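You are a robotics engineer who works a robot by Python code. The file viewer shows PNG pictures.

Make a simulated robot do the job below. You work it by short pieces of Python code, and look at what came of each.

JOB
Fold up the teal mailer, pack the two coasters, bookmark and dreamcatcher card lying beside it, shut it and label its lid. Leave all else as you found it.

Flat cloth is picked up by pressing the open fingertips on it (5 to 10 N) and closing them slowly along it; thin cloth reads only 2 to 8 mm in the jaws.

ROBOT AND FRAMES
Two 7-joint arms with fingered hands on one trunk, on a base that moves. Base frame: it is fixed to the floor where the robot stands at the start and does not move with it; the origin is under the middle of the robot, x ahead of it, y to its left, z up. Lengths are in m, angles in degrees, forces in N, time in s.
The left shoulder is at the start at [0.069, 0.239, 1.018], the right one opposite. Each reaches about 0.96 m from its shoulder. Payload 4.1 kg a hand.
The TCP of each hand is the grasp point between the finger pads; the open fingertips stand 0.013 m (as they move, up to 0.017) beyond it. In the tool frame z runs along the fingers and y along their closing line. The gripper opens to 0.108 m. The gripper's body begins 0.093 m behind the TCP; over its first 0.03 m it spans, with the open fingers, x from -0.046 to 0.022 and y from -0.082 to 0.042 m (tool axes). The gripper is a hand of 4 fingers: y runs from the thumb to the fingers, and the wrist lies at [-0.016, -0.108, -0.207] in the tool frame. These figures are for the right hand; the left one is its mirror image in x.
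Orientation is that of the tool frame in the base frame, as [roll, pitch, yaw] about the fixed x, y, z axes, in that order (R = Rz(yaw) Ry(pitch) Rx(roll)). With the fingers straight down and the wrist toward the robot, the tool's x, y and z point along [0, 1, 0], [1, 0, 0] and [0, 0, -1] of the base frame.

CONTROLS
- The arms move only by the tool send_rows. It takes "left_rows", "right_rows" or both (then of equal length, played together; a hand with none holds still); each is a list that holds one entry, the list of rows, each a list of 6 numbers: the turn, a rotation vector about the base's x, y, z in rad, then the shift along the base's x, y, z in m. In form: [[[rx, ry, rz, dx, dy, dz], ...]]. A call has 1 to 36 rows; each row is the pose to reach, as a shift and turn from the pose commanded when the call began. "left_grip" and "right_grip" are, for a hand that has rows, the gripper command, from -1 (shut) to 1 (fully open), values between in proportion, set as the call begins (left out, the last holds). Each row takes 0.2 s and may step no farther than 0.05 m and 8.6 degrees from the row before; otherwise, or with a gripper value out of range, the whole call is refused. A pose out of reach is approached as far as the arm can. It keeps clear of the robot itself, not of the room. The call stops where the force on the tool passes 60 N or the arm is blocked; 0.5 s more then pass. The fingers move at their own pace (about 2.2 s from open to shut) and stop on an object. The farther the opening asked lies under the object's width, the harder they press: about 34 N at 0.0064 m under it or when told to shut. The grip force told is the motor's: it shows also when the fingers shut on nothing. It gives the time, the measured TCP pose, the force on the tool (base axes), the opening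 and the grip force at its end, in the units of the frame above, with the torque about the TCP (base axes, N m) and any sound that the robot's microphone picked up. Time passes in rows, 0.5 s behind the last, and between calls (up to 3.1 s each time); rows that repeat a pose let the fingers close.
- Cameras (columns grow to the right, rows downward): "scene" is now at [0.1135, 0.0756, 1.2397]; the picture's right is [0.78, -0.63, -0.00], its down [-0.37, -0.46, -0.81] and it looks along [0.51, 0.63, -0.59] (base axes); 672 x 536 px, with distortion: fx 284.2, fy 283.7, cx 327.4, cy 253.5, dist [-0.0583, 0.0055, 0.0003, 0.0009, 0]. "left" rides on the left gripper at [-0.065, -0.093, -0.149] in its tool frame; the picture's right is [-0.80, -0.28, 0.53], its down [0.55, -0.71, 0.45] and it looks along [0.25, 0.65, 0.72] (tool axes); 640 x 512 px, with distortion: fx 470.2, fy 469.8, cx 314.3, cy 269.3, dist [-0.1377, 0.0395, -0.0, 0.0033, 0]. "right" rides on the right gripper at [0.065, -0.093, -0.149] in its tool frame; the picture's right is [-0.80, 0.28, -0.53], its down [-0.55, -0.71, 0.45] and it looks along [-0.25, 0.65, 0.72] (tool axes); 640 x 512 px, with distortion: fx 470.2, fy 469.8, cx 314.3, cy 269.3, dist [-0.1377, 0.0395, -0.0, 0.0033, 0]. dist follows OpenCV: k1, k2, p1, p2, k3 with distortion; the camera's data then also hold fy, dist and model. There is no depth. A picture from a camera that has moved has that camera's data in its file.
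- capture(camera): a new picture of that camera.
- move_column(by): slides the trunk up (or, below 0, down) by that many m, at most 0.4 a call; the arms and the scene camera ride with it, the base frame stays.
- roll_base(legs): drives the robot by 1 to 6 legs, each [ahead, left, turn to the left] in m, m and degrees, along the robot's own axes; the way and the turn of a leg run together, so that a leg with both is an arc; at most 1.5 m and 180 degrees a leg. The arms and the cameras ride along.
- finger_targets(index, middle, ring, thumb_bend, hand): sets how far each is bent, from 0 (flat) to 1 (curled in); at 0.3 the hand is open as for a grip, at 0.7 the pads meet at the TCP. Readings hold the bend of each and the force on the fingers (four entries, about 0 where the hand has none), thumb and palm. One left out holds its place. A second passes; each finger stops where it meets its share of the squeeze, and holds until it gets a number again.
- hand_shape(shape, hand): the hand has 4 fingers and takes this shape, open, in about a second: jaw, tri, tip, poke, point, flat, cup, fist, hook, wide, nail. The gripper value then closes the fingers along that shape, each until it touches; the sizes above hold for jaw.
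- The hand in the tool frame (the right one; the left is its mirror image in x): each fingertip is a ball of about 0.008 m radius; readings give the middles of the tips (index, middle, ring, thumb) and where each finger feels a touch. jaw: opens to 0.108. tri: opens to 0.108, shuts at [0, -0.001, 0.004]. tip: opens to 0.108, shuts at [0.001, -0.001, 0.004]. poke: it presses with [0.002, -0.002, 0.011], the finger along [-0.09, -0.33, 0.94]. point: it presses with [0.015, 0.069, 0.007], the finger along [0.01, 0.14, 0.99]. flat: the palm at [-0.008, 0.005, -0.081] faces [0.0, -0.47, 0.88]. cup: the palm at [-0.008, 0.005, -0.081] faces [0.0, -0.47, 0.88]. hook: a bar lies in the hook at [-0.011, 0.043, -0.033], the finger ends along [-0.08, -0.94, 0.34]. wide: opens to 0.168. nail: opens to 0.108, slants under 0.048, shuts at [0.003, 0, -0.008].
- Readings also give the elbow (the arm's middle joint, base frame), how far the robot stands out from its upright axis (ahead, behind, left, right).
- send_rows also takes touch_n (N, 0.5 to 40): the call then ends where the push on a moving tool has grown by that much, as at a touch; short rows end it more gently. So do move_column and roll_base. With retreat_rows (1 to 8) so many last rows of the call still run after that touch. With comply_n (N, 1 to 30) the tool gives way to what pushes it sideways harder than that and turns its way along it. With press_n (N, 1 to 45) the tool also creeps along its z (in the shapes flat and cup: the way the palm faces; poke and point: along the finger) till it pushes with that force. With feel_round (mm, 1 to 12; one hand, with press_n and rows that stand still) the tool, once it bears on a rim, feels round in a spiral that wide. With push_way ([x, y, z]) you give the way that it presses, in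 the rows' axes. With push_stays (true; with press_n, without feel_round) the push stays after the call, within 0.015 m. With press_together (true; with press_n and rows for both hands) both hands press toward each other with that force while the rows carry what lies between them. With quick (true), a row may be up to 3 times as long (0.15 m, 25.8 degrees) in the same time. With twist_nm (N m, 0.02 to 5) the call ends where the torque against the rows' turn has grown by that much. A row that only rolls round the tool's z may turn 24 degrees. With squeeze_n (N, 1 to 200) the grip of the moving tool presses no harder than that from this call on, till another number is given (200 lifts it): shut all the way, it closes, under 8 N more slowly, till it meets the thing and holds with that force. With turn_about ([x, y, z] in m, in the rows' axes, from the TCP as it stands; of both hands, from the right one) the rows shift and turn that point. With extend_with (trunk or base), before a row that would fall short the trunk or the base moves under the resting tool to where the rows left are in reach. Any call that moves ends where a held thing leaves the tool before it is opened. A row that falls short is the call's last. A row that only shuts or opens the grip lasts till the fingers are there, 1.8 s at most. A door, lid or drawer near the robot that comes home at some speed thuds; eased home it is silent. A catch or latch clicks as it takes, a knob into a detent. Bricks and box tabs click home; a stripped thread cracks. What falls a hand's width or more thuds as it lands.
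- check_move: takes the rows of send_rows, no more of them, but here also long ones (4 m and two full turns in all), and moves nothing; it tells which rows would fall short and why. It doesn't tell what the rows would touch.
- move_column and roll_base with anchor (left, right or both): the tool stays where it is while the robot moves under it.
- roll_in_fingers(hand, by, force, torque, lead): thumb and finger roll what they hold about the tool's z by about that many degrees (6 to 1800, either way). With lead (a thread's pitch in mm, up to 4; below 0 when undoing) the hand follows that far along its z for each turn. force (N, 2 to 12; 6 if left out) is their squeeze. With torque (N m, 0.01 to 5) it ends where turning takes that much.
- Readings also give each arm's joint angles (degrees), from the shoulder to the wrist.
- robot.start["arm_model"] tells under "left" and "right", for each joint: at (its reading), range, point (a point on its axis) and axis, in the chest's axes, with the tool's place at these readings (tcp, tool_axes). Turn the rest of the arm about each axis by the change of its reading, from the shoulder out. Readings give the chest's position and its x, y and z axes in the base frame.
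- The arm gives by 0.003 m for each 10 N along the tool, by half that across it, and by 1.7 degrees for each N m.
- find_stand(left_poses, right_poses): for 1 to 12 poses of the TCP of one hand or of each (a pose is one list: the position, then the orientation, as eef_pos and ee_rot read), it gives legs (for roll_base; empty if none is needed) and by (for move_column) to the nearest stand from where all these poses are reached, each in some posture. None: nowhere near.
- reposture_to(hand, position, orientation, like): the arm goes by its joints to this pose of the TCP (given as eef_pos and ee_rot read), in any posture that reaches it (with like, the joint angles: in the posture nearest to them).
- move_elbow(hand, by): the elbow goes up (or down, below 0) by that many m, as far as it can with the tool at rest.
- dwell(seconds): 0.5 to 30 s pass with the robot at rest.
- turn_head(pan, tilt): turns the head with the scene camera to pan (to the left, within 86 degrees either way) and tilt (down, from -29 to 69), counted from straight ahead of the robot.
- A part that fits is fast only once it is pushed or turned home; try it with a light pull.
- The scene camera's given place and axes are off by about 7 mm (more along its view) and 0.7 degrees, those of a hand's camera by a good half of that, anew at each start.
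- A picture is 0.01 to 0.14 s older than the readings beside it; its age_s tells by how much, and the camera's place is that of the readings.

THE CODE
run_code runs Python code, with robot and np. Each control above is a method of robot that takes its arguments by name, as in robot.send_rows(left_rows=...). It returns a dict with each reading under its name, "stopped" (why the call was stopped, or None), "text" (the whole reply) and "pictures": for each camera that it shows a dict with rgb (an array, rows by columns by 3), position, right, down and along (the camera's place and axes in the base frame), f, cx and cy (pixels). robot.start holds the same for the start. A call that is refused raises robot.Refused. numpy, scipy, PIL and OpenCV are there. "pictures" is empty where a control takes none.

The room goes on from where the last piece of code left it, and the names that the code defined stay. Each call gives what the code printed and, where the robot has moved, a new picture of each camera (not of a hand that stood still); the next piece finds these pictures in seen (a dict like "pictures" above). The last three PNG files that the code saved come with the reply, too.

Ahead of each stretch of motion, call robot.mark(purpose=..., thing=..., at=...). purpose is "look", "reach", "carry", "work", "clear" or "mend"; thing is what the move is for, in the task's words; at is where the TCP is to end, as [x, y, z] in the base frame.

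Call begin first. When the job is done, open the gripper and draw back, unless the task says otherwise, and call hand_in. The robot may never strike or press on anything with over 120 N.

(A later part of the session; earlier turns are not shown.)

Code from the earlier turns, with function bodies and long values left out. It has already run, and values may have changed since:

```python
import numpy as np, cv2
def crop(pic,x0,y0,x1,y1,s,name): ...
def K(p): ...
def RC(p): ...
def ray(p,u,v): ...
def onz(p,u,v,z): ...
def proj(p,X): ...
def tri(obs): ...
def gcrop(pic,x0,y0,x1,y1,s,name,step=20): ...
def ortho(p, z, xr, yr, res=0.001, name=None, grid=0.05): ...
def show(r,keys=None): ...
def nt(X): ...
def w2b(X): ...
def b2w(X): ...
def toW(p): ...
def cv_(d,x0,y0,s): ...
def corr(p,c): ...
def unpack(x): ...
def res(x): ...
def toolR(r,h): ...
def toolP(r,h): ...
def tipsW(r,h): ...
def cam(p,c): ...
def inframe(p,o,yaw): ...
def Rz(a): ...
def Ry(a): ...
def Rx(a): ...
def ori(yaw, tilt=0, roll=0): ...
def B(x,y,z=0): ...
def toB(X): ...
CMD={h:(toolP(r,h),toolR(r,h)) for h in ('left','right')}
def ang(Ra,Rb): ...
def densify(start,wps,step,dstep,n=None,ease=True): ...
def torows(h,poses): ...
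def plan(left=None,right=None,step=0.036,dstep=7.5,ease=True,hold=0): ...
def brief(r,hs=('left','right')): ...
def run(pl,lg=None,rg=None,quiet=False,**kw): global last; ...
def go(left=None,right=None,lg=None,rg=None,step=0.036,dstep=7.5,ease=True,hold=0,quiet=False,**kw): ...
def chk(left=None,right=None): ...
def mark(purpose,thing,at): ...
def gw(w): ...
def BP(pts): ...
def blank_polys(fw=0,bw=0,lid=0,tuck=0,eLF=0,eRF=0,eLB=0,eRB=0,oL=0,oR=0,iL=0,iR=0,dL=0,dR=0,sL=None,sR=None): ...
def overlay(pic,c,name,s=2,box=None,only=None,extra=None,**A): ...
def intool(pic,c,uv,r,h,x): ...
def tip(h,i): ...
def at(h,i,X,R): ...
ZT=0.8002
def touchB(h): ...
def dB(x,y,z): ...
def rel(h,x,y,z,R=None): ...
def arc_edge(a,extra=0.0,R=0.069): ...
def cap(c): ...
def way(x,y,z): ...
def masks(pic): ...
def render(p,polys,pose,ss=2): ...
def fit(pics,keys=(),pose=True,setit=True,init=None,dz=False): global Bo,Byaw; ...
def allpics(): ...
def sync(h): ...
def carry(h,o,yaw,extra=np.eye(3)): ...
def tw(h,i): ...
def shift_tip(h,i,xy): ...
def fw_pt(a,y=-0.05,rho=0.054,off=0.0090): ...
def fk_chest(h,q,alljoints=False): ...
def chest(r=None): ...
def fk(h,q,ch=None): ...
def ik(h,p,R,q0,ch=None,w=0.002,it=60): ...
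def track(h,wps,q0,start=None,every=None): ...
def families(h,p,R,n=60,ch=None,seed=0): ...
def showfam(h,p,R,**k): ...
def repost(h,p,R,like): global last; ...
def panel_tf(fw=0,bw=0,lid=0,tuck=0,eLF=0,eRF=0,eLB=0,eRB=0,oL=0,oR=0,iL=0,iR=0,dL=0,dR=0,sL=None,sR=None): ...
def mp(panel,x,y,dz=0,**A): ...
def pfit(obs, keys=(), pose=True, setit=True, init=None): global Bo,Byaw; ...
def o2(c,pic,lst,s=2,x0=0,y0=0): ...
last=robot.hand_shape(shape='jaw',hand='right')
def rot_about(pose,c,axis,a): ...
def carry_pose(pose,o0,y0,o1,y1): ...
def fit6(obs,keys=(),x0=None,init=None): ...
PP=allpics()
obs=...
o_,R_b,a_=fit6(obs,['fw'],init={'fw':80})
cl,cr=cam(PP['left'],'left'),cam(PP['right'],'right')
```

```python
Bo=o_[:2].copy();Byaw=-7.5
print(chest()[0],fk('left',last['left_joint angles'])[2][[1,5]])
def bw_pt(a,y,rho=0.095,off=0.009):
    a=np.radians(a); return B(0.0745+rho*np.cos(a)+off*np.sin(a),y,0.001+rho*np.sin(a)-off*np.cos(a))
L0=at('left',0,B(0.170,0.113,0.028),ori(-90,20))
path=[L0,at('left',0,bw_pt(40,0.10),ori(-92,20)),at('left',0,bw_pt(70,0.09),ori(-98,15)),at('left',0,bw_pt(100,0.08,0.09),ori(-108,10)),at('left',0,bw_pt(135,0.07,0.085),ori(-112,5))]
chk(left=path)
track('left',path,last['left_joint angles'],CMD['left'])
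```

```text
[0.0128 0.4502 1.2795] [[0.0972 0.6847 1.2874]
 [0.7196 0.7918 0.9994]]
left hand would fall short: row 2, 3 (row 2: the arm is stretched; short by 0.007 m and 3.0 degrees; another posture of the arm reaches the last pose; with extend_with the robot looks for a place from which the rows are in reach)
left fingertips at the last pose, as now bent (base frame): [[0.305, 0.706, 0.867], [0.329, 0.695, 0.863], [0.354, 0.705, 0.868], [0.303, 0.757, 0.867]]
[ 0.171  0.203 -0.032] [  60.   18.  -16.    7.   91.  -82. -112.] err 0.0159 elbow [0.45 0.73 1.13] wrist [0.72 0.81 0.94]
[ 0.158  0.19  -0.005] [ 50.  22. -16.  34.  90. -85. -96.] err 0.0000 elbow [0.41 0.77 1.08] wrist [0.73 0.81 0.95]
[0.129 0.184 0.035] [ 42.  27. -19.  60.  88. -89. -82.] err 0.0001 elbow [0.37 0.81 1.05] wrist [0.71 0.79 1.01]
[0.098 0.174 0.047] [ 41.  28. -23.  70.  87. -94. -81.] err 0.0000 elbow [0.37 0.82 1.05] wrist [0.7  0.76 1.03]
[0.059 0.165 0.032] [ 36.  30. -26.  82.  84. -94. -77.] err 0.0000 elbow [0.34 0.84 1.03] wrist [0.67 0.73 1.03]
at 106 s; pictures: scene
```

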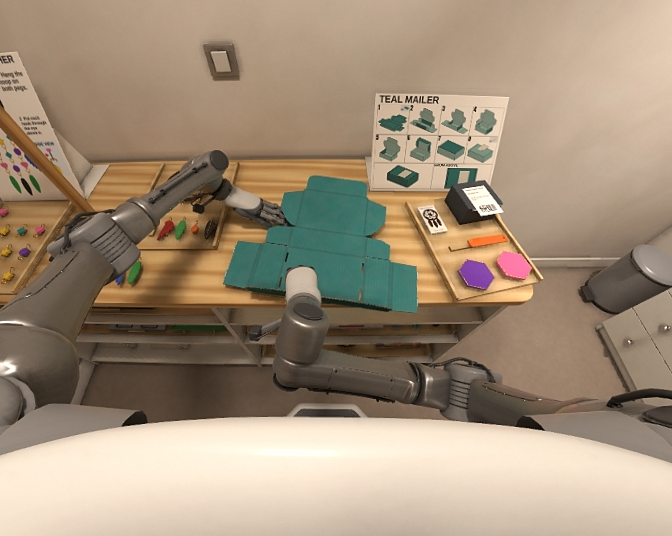

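```python
mark('work','teal mailer: back wall',L0[0])
last=robot.move_column(by=-0.06,anchor='both'); brief(last)
sync('left'); sync('right')
Lm=at('left',0,B(0.166,0.123,0.023),ori(-89.5,10))
chk(left=[Lm]+path)
go(left=[Lm,L0],step=0.015,dstep=4)
print(touchB('left'))
PP=allpics()
gcrop(PP['scene'],200,150,450,330,5,'b.png',10)
```

```text
t 107.4 stopped: None
left B [ 0.1568  0.2386 -0.0099] F_B [ 0.4  0.3 -1.3] w 0.1036 gf 0.2 ff [0.0, 0.1, 0.9, 0.0, 0.0, 0.0] err [-0.8  1.4 -0.2] 0.5
   tipsB [[0.1595, 0.1338, 0.0168], [0.1863, 0.1266, 0.011], [0.2071, 0.14, 0.0166], [0.1515, 0.1845, 0.0201]] q [51.7, 41.2, -48.7, 66.3, 98.7, -69.3, -68.5]
right B [-0.0836  0.0428  0.0596] F_B [-0.7 -0.3 -0.7] w 0.0005 gf 25.1 ff [20.6, 3.4, 0.0, 0.0, 23.5, 0.0] err [-1.1  0.7  1.6] 0.2
   tipsB [[-0.0798, 0.0526, 0.057], [-0.0792, 0.0335, 0.0569], [-0.0751, 0.0171, 0.0625], [-0.0924, 0.042, 0.0551]] q [21.5, 6.2, -72.2, 119.2, -27.8, -101.8, 65.3]
  * left_touch [None, None, [0.0362, 0.0924, -0.0505], None]
  * right_touch [[0.01, 0.0011, 0.0043], [-0.0091, -0.0026, 0.0027], None, [0.0, -0.0042, 0.0022]]
  * stops so far 1, the hardest at 64 N
every row is in reach
left fingertips at the last pose, as now bent (base frame): [[0.306, 0.705, 0.866], [0.331, 0.694, 0.862], [0.354, 0.704, 0.865], [0.304, 0.756, 0.866]]
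t 109.2 stopped: None
left B [ 0.1702  0.2043 -0.032 ] F_B [ 0.2  1.  -0.3] w 0.1036 gf 0.1 ff [0.0, 0.7, 0.0, 0.0, 0.0, 0.0] err [-1.   1.5  0.3] 0.3
   tipsB [[0.1689, 0.1142, 0.028], [0.1949, 0.106, 0.0277], [0.2167, 0.1193, 0.0278], [0.1622, 0.1633, 0.014]] q [52.5, 30.7, -37.1, 40.8, 111.2, -77.0, -91.8]
  * left_touch [None, [0.0112, 0.0962, -0.0516], None, None]
  * right_touch [[0.0084, 0.0021, 0.0036], [-0.0075, -0.0025, 0.0033], None, [0.0007, -0.0036, 0.0024]]
  * left joints allow a turn about the tool's z of [0.0, -50.0]
  * stops so far 1, the hardest at 64 N
[None, [0.191, 0.1334, 0.0491], None, None]
at 109 s; pictures: scene, left, b.png
```

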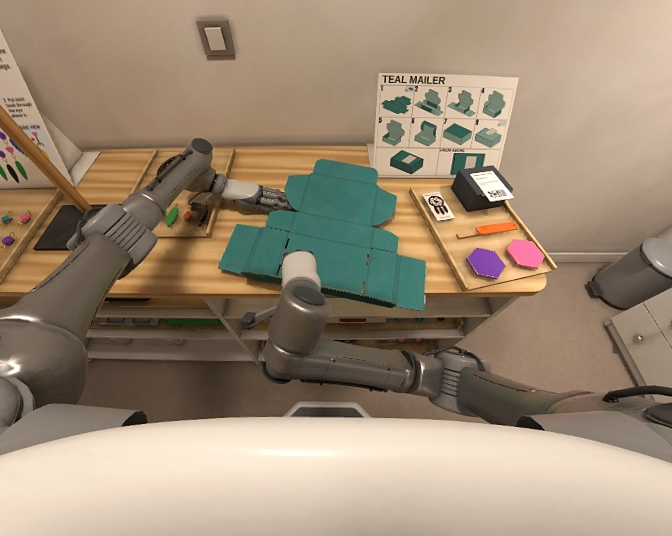

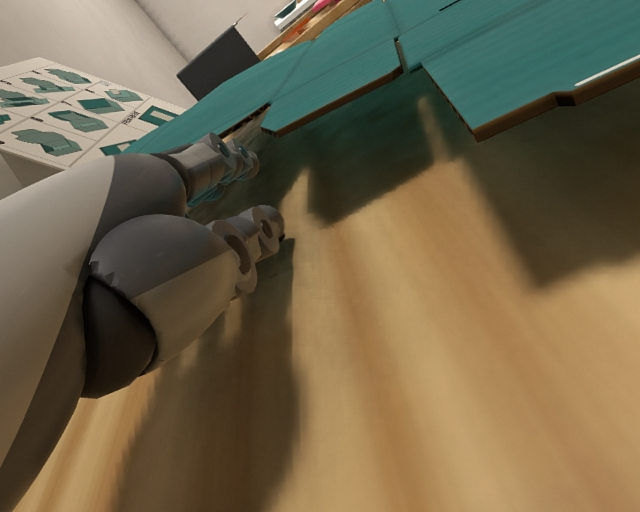

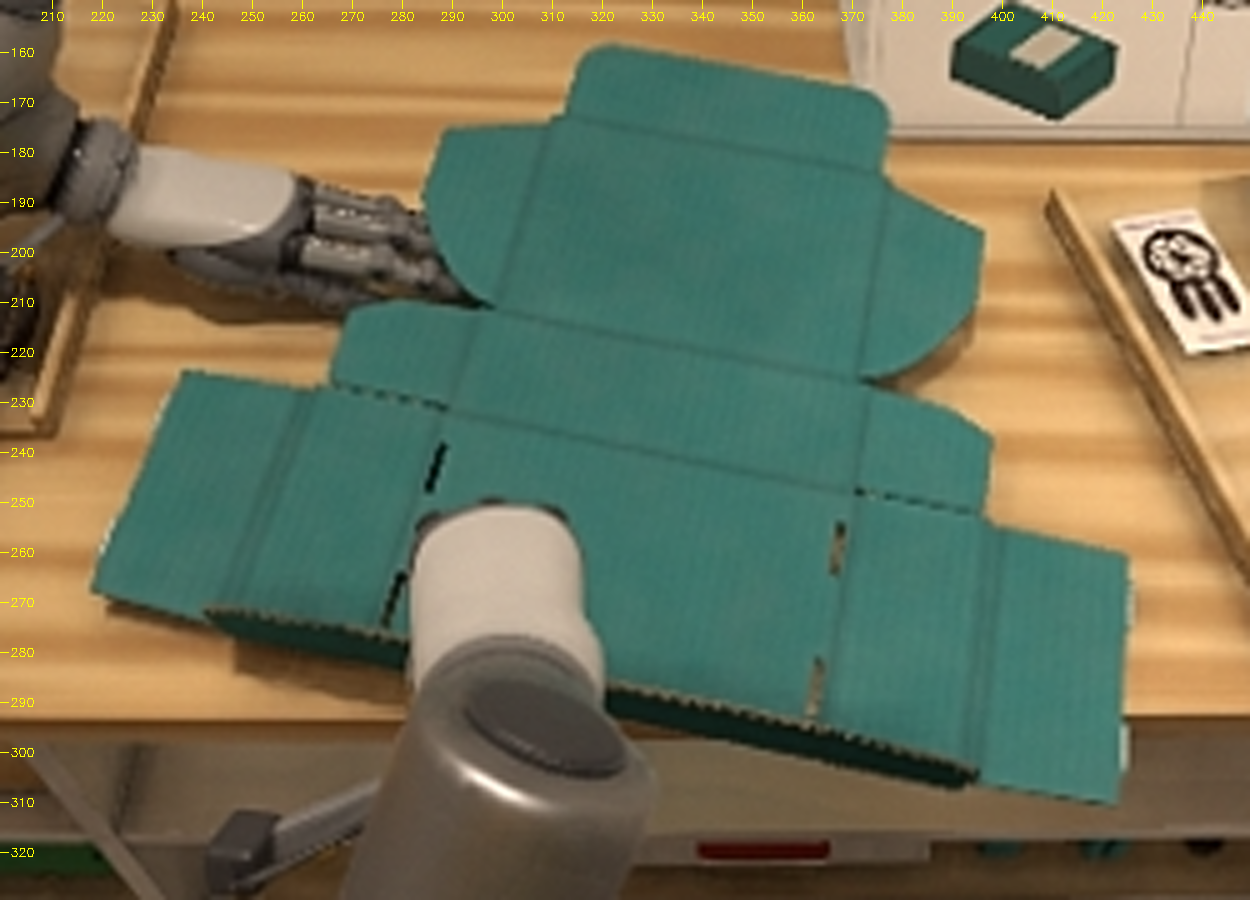

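```python
obs=o2('left',PP['left'],[('eBL',(.126,.18),(274,131)),('iL',(.0685,.2565),(472,130)),('oL',(.076,.1835),(411,68))],1,.5,.5)
obs+=o2('scene',PP['scene'],[('iL',(-.0685,.2565),(91,590)),('iL',(.0685,.2565),(183,370)),('iR',(-.0685,-.2565),(1117,803)),('iR',(.0685,-.2565),(1129,555)),('dR',(.263,-.1625),(985,232)),('dL',(.263,.1625),(443,128)),('bw',(.1445,.105),(492,307)),('bw',(.1445,-.105),(862,379)),('eFL',(-.126,.18),(206,611)),('eFR',(-.126,-.18),(978,772)),('base',(.0395,.107),(436,467)),('base',(-.0395,-.107),(815,687))],5,200,150)
o_,R_b,a_=fit6(obs,['fw','oR'],init={'fw':85})
print('left tips in blank frame',((tipsW(last,'left')-o_)@R_b).round(4))
print('pinch in blank frame',((toolP(last,'right')-o_)@R_b).round(4))
for q in [(-.0745,.113),(-.0745,-.113),(-.0685,.2565),(-.0685,-.2565)]: print(o_+R_b@np.r_[q,0]-[0,0,ZT])
```

```text
fit6 origin [0.519  0.4645 0.8096] roll,pitch,yaw 3.2 -7.9 -11.0 {'fw': 82.4, 'oR': 1.2} rms 0.7
left tips in blank frame [[ 0.1662  0.1275 -0.0116]
 [ 0.1924  0.1207 -0.0152]
 [ 0.2131  0.1351 -0.0188]
 [ 0.1547  0.1753 -0.0269]]
pinch in blank frame [-0.0747  0.0448  0.0587]
[0.4672 0.5894 0.0055]
[ 0.4259  0.3676 -0.0072]
[0.4993 0.7292 0.0144]
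[ 0.4055  0.2256 -0.0144]
at 109 s; pictures: none, as the robot has not moved
```

```python
Bo=np.array([0.5195,0.4645]);Byaw=-11.0
L1=at('left',0,B(0.170,0.123,0.033),ori(-90,24))
R1=[(B(-0.084,0.043,0.058),ori(-2,11),0.004),(B(-0.085,0.042,0.05),ori(-8,7),0.004),(B(-0.084,0.04,0.026),ori(-11,3),0.006)]
mark('work','teal mailer: hold the base down',B(-0.084,0.04,0.012))
go(left=[L1],step=0.01,dstep=3,quiet=True)
go(right=R1,rg=1.0,dstep=3,squeeze_n=200)
print(touchB('left'),touchB('right'))
PP=allpics()
gcrop(PP['scene'],200,150,450,330,5,'b.png',10)
```

```text
t 112.8 stopped: None
right B [-0.0847  0.0411  0.0243] F_B [-0.1 -0.1  0.3] w 0.1021 gf 0.0 ff [0.0, 0.0, 0.0, 0.1, 0.1, 0.1] err [-0.5  1.2 -1.7] 0.2
   tipsB [[-0.0234, 0.0507, 0.0236], [-0.024, 0.0319, 0.0226], [-0.0227, 0.014, 0.0279], [-0.145, 0.0337, 0.0208]] q [19.7, -1.1, -66.7, 110.8, -24.4, -111.2, 72.5]
  * left_touch [None, [0.0105, 0.0932, -0.0537], None, None]
  * right joints allow a turn about the tool's z of [10.0, -310.0]
  * stops so far 1, the hardest at 64 N
[None, [0.1894, 0.1487, 0.0519], None, None] []
at 113 s; pictures: scene, right, left, b.png
```

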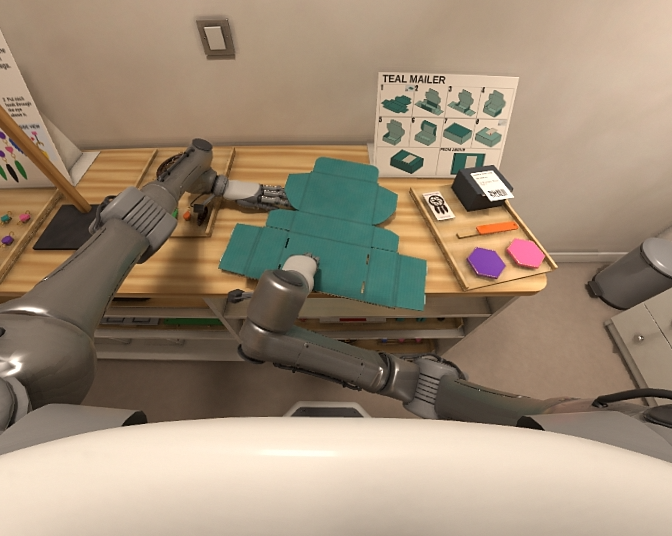

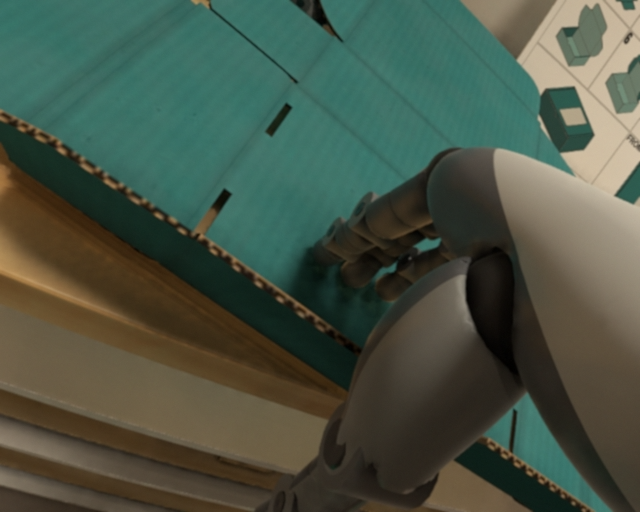

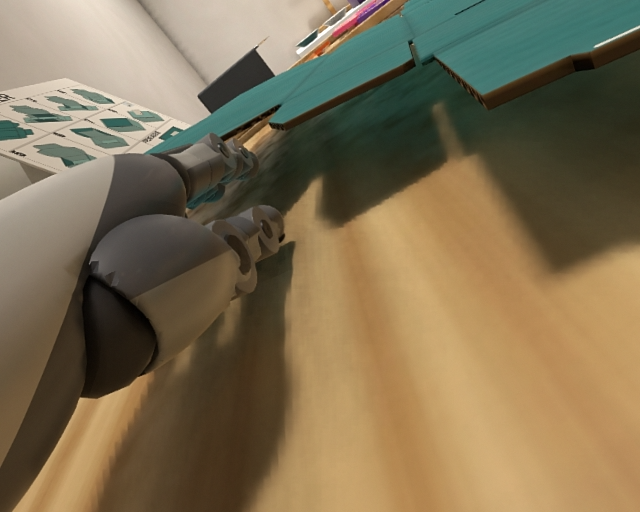

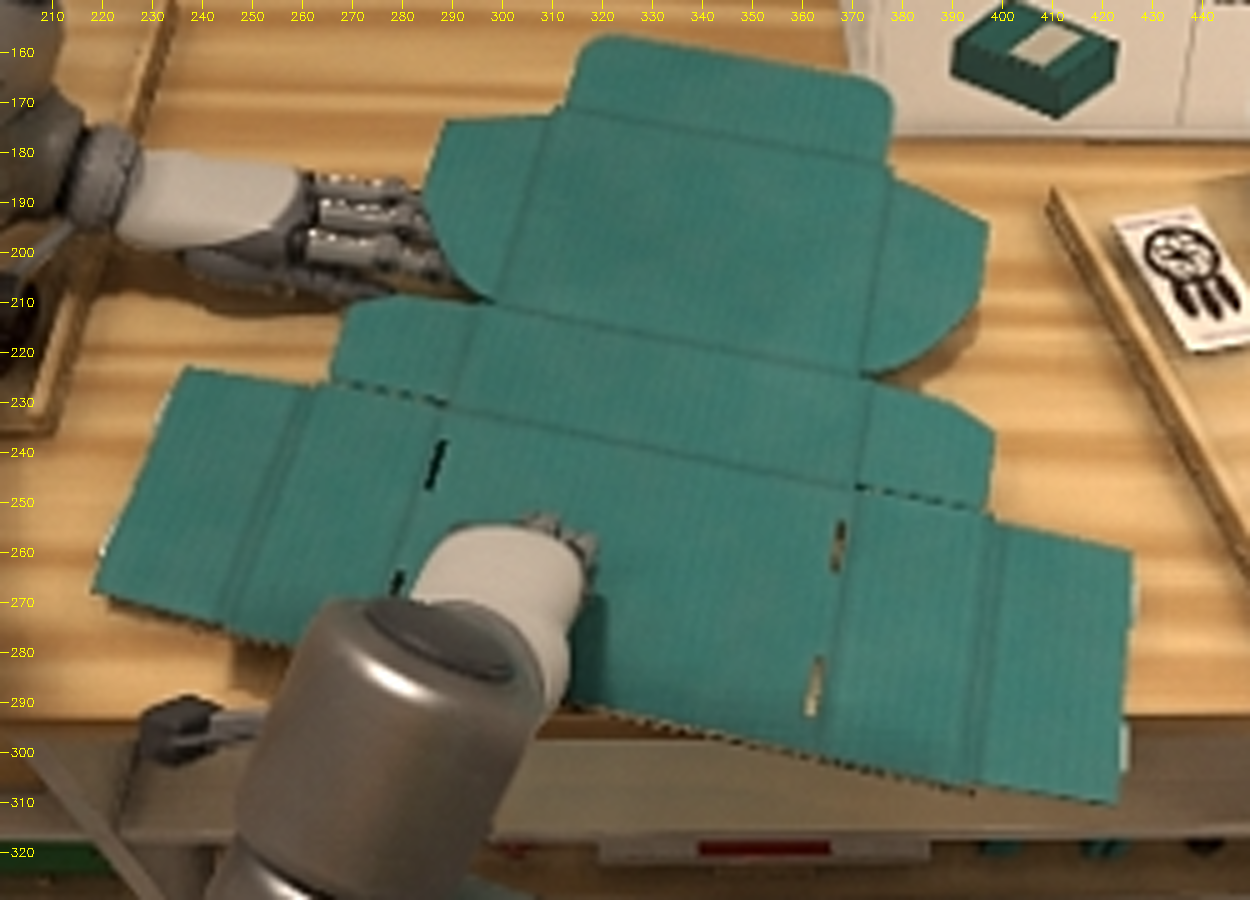

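```python
print(b2w(last['right_elbow']))
go(right=[(B(-0.084,0.04,0.011),None)],step=0.004,ease=False,touch_n=16)
go(right=[rel('right',0,0,0)],hold=2,press_n=20,push_stays=True,push_way=[0,0,-1])
print(touchB('left'),touchB('right'),last['left_finger forces'])
PP=allpics()
gcrop(PP['scene'],200,130,450,330,5,'b.png',10)
```

```text
[0.2166 0.2522 0.8643]
t 114.2 stopped: None
right B [-0.0843  0.0397  0.014 ] F_B [-1.3  1.7  9. ] w 0.1034 gf 0.1 ff [0.0, 8.9, 0.1, 0.1, 0.0, 0.0] err [-0.3 -0.3  3. ] 1.1
   tipsB [[-0.023, 0.0494, 0.0144], [-0.0206, 0.0298, 0.0159], [-0.0223, 0.0127, 0.0187], [-0.1445, 0.0316, 0.0074]] q [18.9, -0.3, -67.6, 109.6, -25.6, -109.1, 73.5]
  * left_touch [None, [0.0083, 0.0974, -0.0513], None, None]
  * right_touch [None, [-0.0109, 0.0661, 0.0117], None, None]
  * right joints allow a turn about the tool's z of [10.0, -320.0]
  * stops so far 1, the hardest at 64 N
t 115.3 stopped: None
right B [-0.0835  0.0405  0.0081] F_B [-1.2  0.2 14.2] w 0.1034 gf 0.0 ff [0.0, 14.4, 0.0, 0.0, 0.0, 0.0] err [-0.3  0.1  3.8] 0.0
   tipsB [[-0.0222, 0.0502, 0.0092], [-0.0199, 0.031, 0.0093], [-0.0216, 0.0136, 0.0136], [-0.1437, 0.0325, 0.0008]] q [18.7, -0.1, -68.1, 109.0, -26.4, -108.3, 74.2]
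  * left_mean force [0.19, -0.01, -3.07]
  * left_touch [[-0.016, 0.1044, -0.0315], [0.0092, 0.0978, -0.0485], None, None]
  * right_mean force [-1.05, -0.21, 12.74]
  * right_still pressing with 20
  * right_touch [None, [-0.0109, 0.0666, 0.0119], None, None]
  * right joints allow a turn about the tool's z of [10.0, -320.0]
  * stops so far 1, the hardest at 64 N
[[0.1671, 0.1252, 0.0347], [0.1894, 0.1426, 0.0475], None, None] [None, [-0.0161, 0.0299, 0.0019], None, None] [2.5, 1.0, 0.0, 0.1, 0.0, 0.1]
at 115 s; pictures: scene, right, b.png
```

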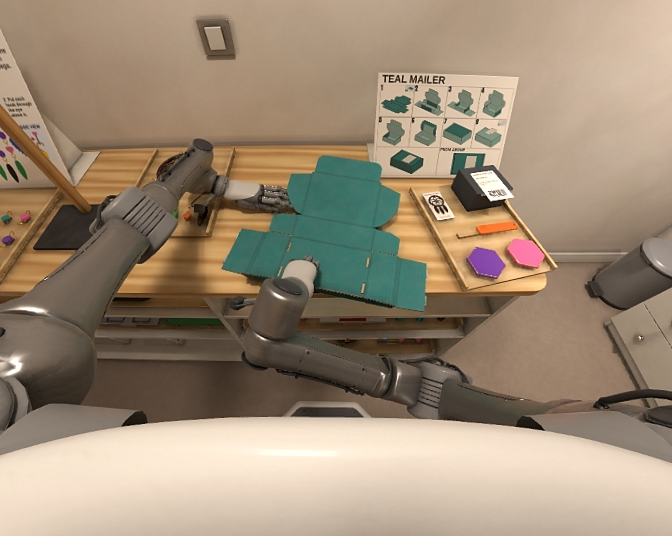

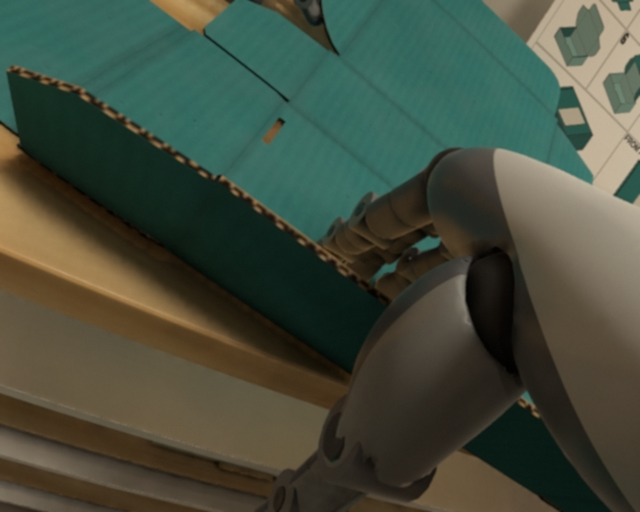

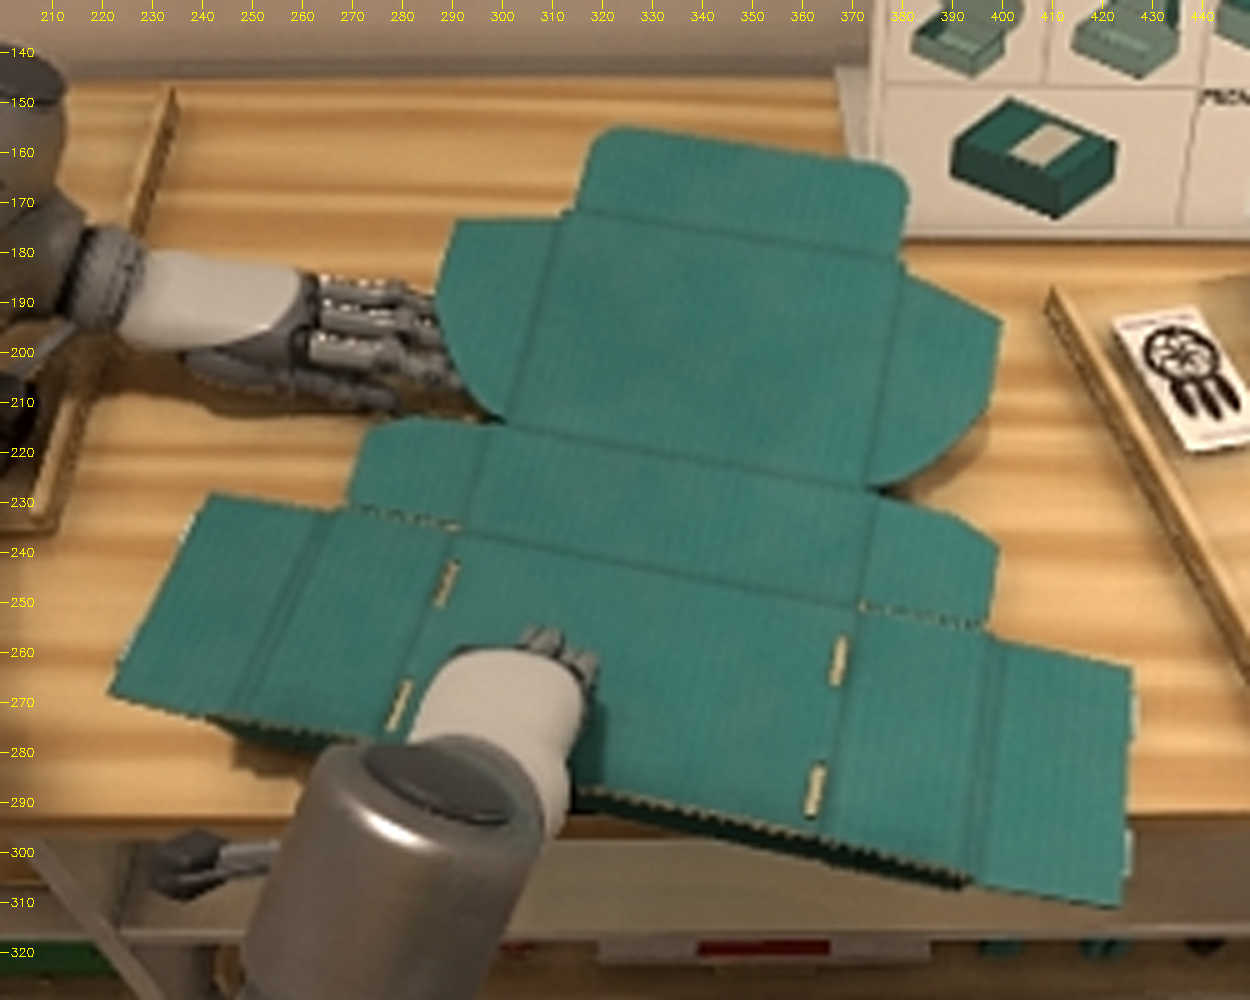

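```python
obs=o2('scene',PP['scene'],[('iL',(-.0685,.2565),(108,692)),('iL',(.0685,.2565),(211,492)),('iR',(-.0685,-.2565),(1122,906)),('iR',(.0685,-.2565),(1132,668)),('dR',(.263,-.1625),(1002,321)),('dL',(.263,.1625),(456,219)),('bw',(.1445,.105),(503,423)),('bw',(.1445,-.105),(870,487)),('eFL',(-.126,.18),(208,716)),('eFR',(-.126,-.18),(972,882)),('base',(.0395,.107),(447,583)),('base',(-.0395,-.107),(815,790)),('base',(.0395,-.107),(838,660)),('base',(-.0395,.107),(400,704))],5,200,130)
pfit(obs,['fw','bw','lid','dL'],init={'fw':80,'bw':20})
Y=Byaw-90
path=[at('left',0,bw_pt(28,0.108,0.097),ori(-92,22)),at('left',0,bw_pt(42,0.092),ori(-95,20)),at('left',0,bw_pt(58,0.086),ori(Y,17)),at('left',0,bw_pt(75,0.083),ori(Y-5,14))]
rest=[at('left',0,bw_pt(100,0.08,0.09),ori(Y-12,10)),at('left',0,bw_pt(135,0.07,0.085),ori(Y-15,5))]
chk(left=path+rest)
mark('work','teal mailer: back wall',path[-1][0])
go(left=path,step=0.012,dstep=3,hold=1)
print(touchB('left'),touchB('right'),last['right_contact_force'])
PP=allpics()
gcrop(PP['scene'],200,100,450,330,4.5,'b.png',10)
```

```text
pfit [  0.521    0.4627 -12.5549] {'fw': (67.2, 1.5), 'bw': (15.0, 2.2), 'lid': (1.5, 3.7), 'dL': (13.4, 4.0)} res [ 0.4  0.2  0.3  0.   0.3  0.1 -0.   0.3 -0.1 -0.2  0.1 -0.1 -0.2 -0.2 -0.2 -0.4  0.1 -0.4  0.4 -0.2  0.3  0.3  0.3  0.2  1.5 -0.   0.9 -0.6 -0.3 -0.2  0.1
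 -0.4 -0.  -0.5 -0.1 -0.2 -0.8 -0.5 -0.4  0.  -0.2 -0. ]
every row is in reach
left fingertips at the last pose, as now bent (base frame): [[0.312, 0.699, 0.866], [0.334, 0.683, 0.865], [0.358, 0.691, 0.869], [0.314, 0.747, 0.868]]
t 118.2 stopped: None
left B [0.1268 0.1726 0.0436] F_B [ 2.1  0.4 -0.7] w 0.1036 gf 0.0 ff [2.2, 0.1, 0.1, 0.0, 0.0, 0.0] err [-1.2 -0.6  1. ] 0.1
   tipsB [[0.1059, 0.0801, 0.0953], [0.1296, 0.0654, 0.0916], [0.1535, 0.0746, 0.0943], [0.1096, 0.1298, 0.0852]] q [55.7, 35.8, -44.7, 61.3, 111.6, -82.9, -83.2]
  * left_touch [[-0.0204, 0.0938, -0.0419], None, None, None]
  * right_still pressing with 20
  * right_touch [None, [-0.0101, 0.0641, 0.0135], None, None]
  * left joints allow a turn about the tool's z of [40.0, -230.0]
  * stops so far 1, the hardest at 64 N
[[0.0995, 0.0937, 0.1068], None, None, None] [None, [-0.0203, 0.0264, 0.0024], None, None] [-0.8, -8.1, 20.7]
at 118 s; pictures: scene, right, left, b.png
```

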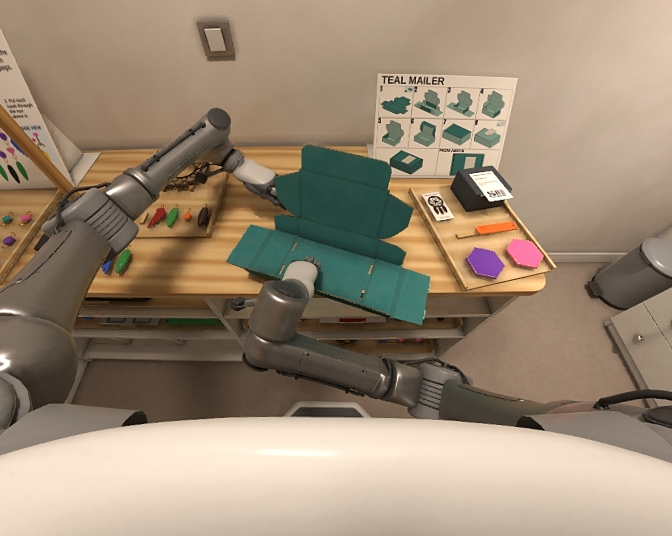

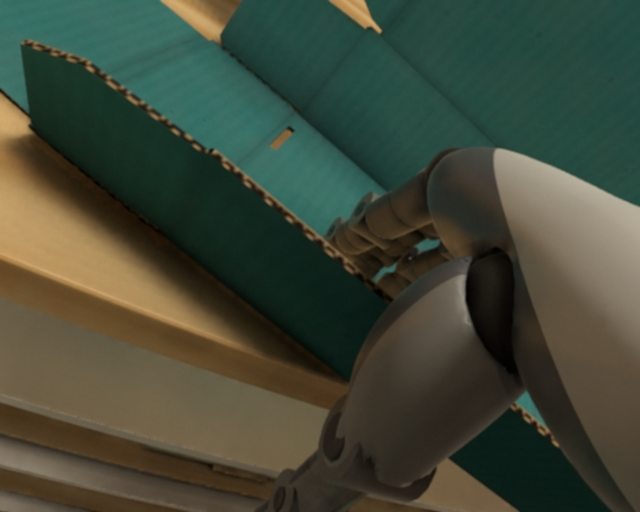

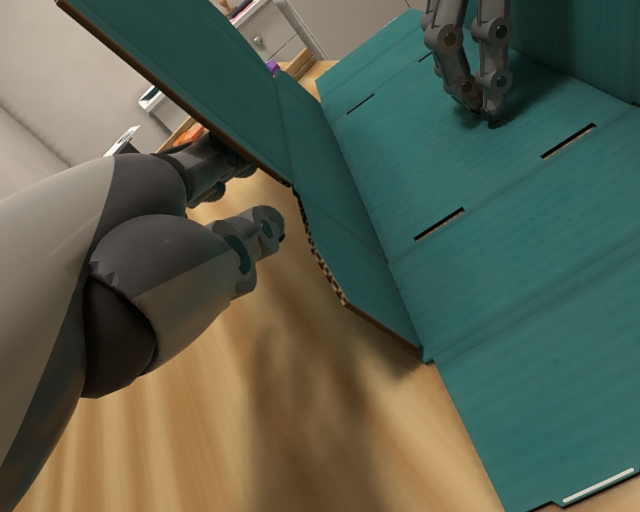

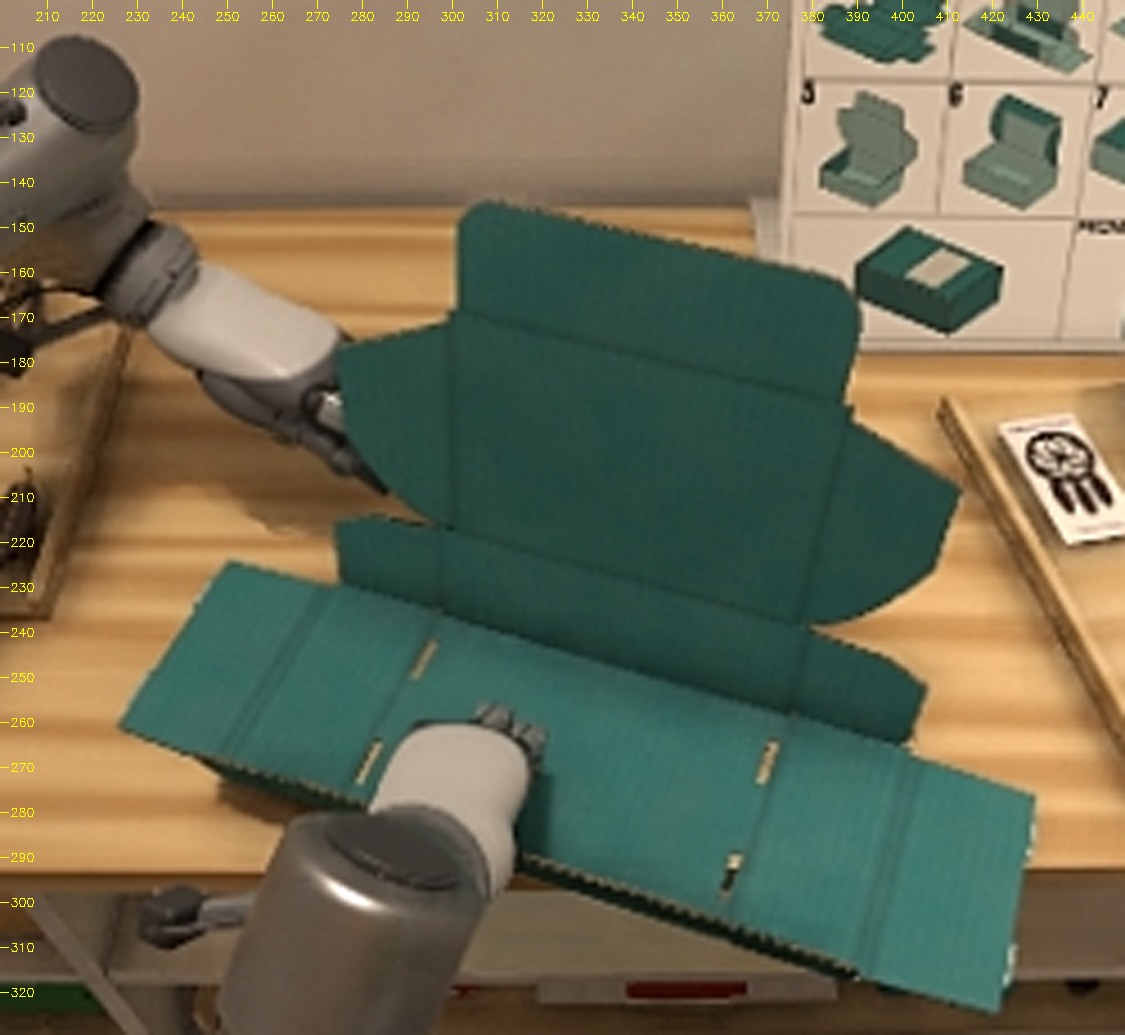

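```python
obs=o2('scene',PP['scene'],[('iL',(-.0685,.2565),(118,726)),('iL',(.0685,.2565),(230,561)),('iR',(-.0685,-.2565),(999,1014)),('iR',(.0685,-.2565),(1036,796)),('dR',(.263,-.1625),(962,491)),('dL',(.263,.1625),(337,350)),('bw',(.1445,.105),(447,525)),('bw',(.1445,-.105),(803,624)),('lid',(.29,.1025),(450,312)),('lid',(.29,-.1025),(853,407)),('eFR',(-.126,-.18),(859,978)),('base',(.0395,.107),(425,659)),('base',(-.0395,-.107),(731,876)),('base',(.0395,-.107),(768,762)),('base',(-.0395,.107),(370,761))],4.5,200,100)
obs+=o2('left',PP['left'],[('eBL',(.126,.18),(346,305)),('bw',(.1445,.105),(294,186)),('base',(.0395,.107),(440,224)),('base',(-.0395,.107),(568,142)),('oL',(.076,.1835),(425,361))],1,.5,.5)
obs+=o2('right',PP['right'],[('fw',(-.1435,.111),(215,150)),('eFL',(-.126,.18),(24,42)),('base',(.0395,.107),(283,139))],1,.5,.5)
pfit(obs,['fw','bw','lid','dL'],init={'fw':70,'bw':72})
print(toB(tipsW(last,'right')),toB(tipsW(last,'left')))
Y=Byaw-90
rest=[at('left',0,bw_pt(88,0.078,0.092),ori(Y-6,12)),at('left',0,bw_pt(105,0.072,0.088),ori(Y-10,9)),at('left',0,bw_pt(120,0.07,0.085),ori(Y-12,6)),at('left',0,bw_pt(131,0.07,0.083),ori(Y-12,5))]
chk(left=rest)
```

```text
pfit [  0.5125   0.4568 -19.172 ] {'fw': (71.2, 0.8), 'bw': (80.5, 0.7), 'lid': (3.7, 1.2), 'dL': (15.1, 3.1)} res [ 0.6  0.7  0.7  0.5 -0.4  0.3 -0.1  0.5 -0.2 -0.7  0.  -0.4 -1.1 -1.6 -0.5  1.7 -0.9  1.8 -0.6  0.8 -0.4 -0.2  0.4 -0.2  1.2 -0.7  1.4  0.   0.2 -0.  -0.7
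 -2.   0.2  0.2 -0.3  0.1 -0.1  0.7 -0.2 -0.4 -0.4 -0.2  0.3  0.7  0.3 -3.1  0.1 -0.2 -3.2  0.1  0.5 -1.5  0.1  0.5 -1.7  2.4 -1.1 -0.5 -0.9  0.8  1.4  1.1
  1.6  0.7 -1.2  0.4  0.6  0.1  0.9]
[[-0.0234  0.0511  0.0115]
 [-0.0207  0.0319  0.0114]
 [-0.0184  0.0148  0.0159]
 [-0.1416  0.0188  0.0011]] [[0.1021 0.1002 0.0953]
 [0.1272 0.0883 0.0916]
 [0.15   0.1002 0.0943]
 [0.1    0.15   0.0852]]
every row is in reach
left fingertips at the last pose, as now bent (base frame): [[0.32, 0.689, 0.868], [0.343, 0.674, 0.863], [0.367, 0.681, 0.867], [0.327, 0.74, 0.867]]
at 118 s; pictures: scene
```

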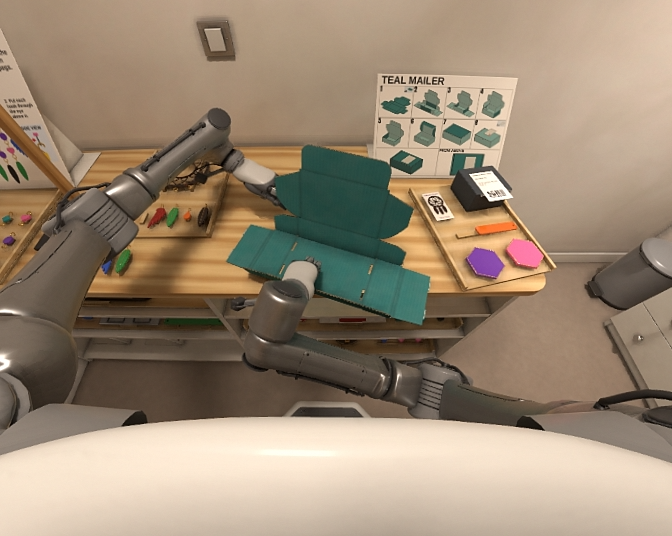

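```python
rest=[at('left',0,bw_pt(90,0.093,0.093),ori(Y-4,12)),at('left',0,bw_pt(105,0.086,0.088),ori(Y-9,9)),at('left',0,bw_pt(118,0.083,0.085),ori(Y-11,6)),at('left',0,bw_pt(130,0.082,0.083),ori(Y-12,5))]
mark('work','teal mailer: back wall',rest[-1][0])
go(left=rest,step=0.012,dstep=3,hold=2)
print(touchB('left'),touchB('right'),last['right_contact_force'],last['right_finger forces'])
PP=allpics()
gcrop(PP['scene'],200,130,450,380,4.5,'b.png',10)
```

```text
t 120.7 stopped: None
left B [0.0592 0.178  0.0353] F_B [1.8 1.8 0.9] w 0.0 gf 0.1 ff [1.4, 0.1, 0.0, 0.0, 0.0, 0.0] err [-2.2  0.9  1.5] 0.3
   tipsB [[0.0257, 0.0821, 0.0717], [0.0474, 0.0652, 0.066], [0.0722, 0.0708, 0.0703], [0.0357, 0.1319, 0.0696]] q [53.6, 39.5, -49.6, 77.8, 105.9, -85.4, -81.5]
  * left_mean force [1.14, 0.59, 0.82]
  * left_touch [[-0.0176, 0.1052, -0.0219], None, None, None]
  * right_mean force [-0.5, -6.47, 19.86]
  * right_still pressing with 20
  * right_touch [None, [-0.0109, 0.0644, 0.0126], None, None]
  * left joints allow a turn about the tool's z of [110.0, -170.0]
  * stops so far 1, the hardest at 64 N
[[0.0205, 0.081, 0.0662], None, None, None] [None, [-0.0172, 0.0327, 0.0025], None, None] [-0.2, -6.0, 20.1] [0.0, 19.9, 0.0, 0.0, 0.1, 0.1]
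at 121 s; pictures: scene, left, b.png
```

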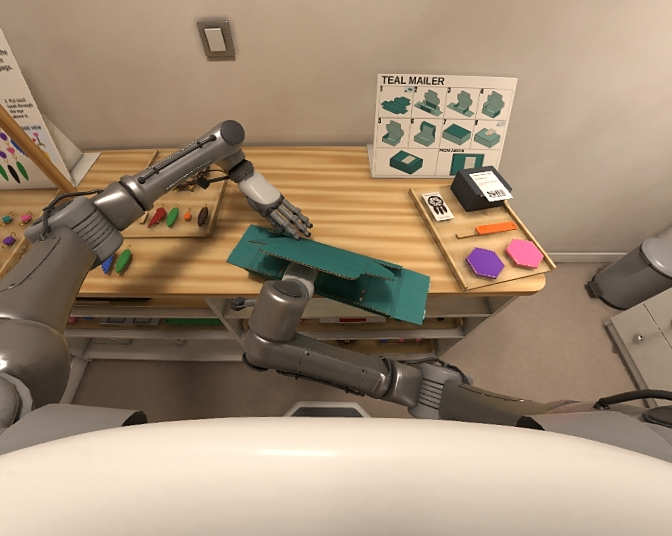

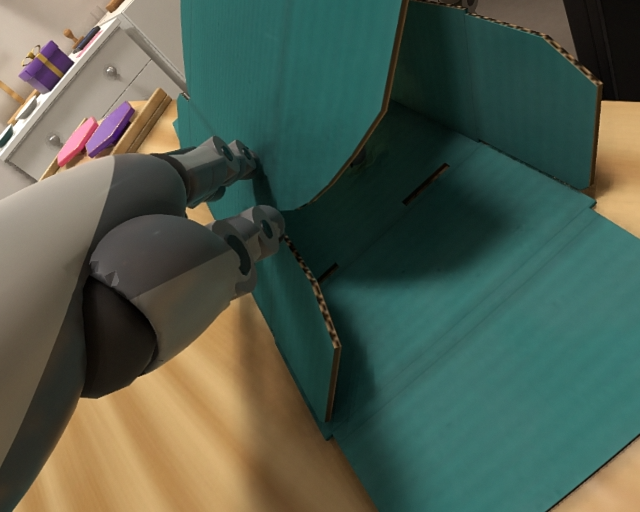

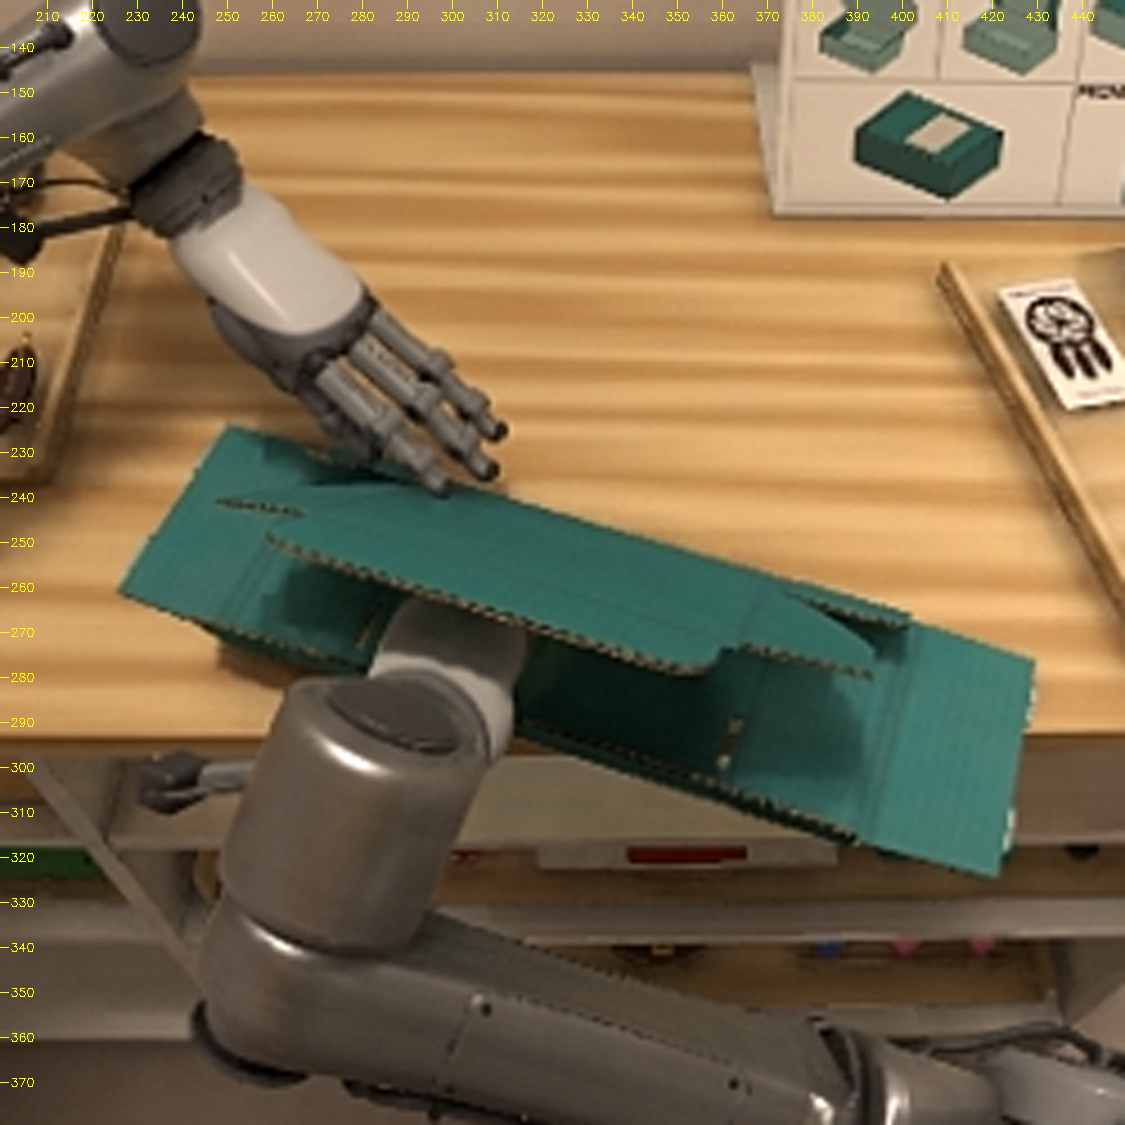

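```python
more=[at('left',0,bw_pt(137,0.082,0.08),ori(Y-12,4)),at('left',0,bw_pt(146,0.082,0.078),ori(Y-12,3))]
mark('work','teal mailer: back wall',more[-1][0])
go(left=more,step=0.004,ease=False,touch_n=3.5)
print(touchB('left'),touchB('right'),last['right_contact_force'],last['right_finger forces'])
PA=allpics()
gcrop(PA['scene'],200,130,450,380,4.5,'b.png',10)
```

```text
t 122.0 stopped: stopped in row 4 (left hand): the force on the tool changed by as much as was asked; the commanded pose now lies on the row's line, as far along as the tool got
left B [0.0546 0.1777 0.0303] F_B [ 0.8 -0.2  2.2] w 0.0 gf 0.0 ff [2.3, 0.0, 0.0, 0.0, 0.0, 0.0] err [ 0.1 -0.1  0.7] 0.0
   tipsB [[0.0219, 0.0809, 0.0648], [0.0433, 0.0645, 0.0598], [0.0682, 0.0702, 0.0641], [0.0313, 0.131, 0.0641]] q [52.9, 40.0, -49.8, 79.4, 105.0, -84.8, -80.6]
  * left_touch [[-0.0165, 0.1047, -0.0219], None, None, None]
  * right_still pressing with 20
  * right_touch [None, [-0.01, 0.0644, 0.0116], None, None]
  * left joints allow a turn about the tool's z of [110.0, -170.0]
  * stops so far 1, the hardest at 64 N
  * stopped in row 4 (left hand) the force on the tool changed by as much as was asked; the commanded pose now lies on the row's line, as far along as the tool got
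[[0.0176, 0.0805, 0.0601], None, None, None] [None, [-0.0187, 0.0346, 0.0043], None, None] [-0.5, -5.3, 19.5] [0.1, 19.5, 0.1, 0.1, 0.0, 0.0]
at 122 s; pictures: scene, left, b.png
```

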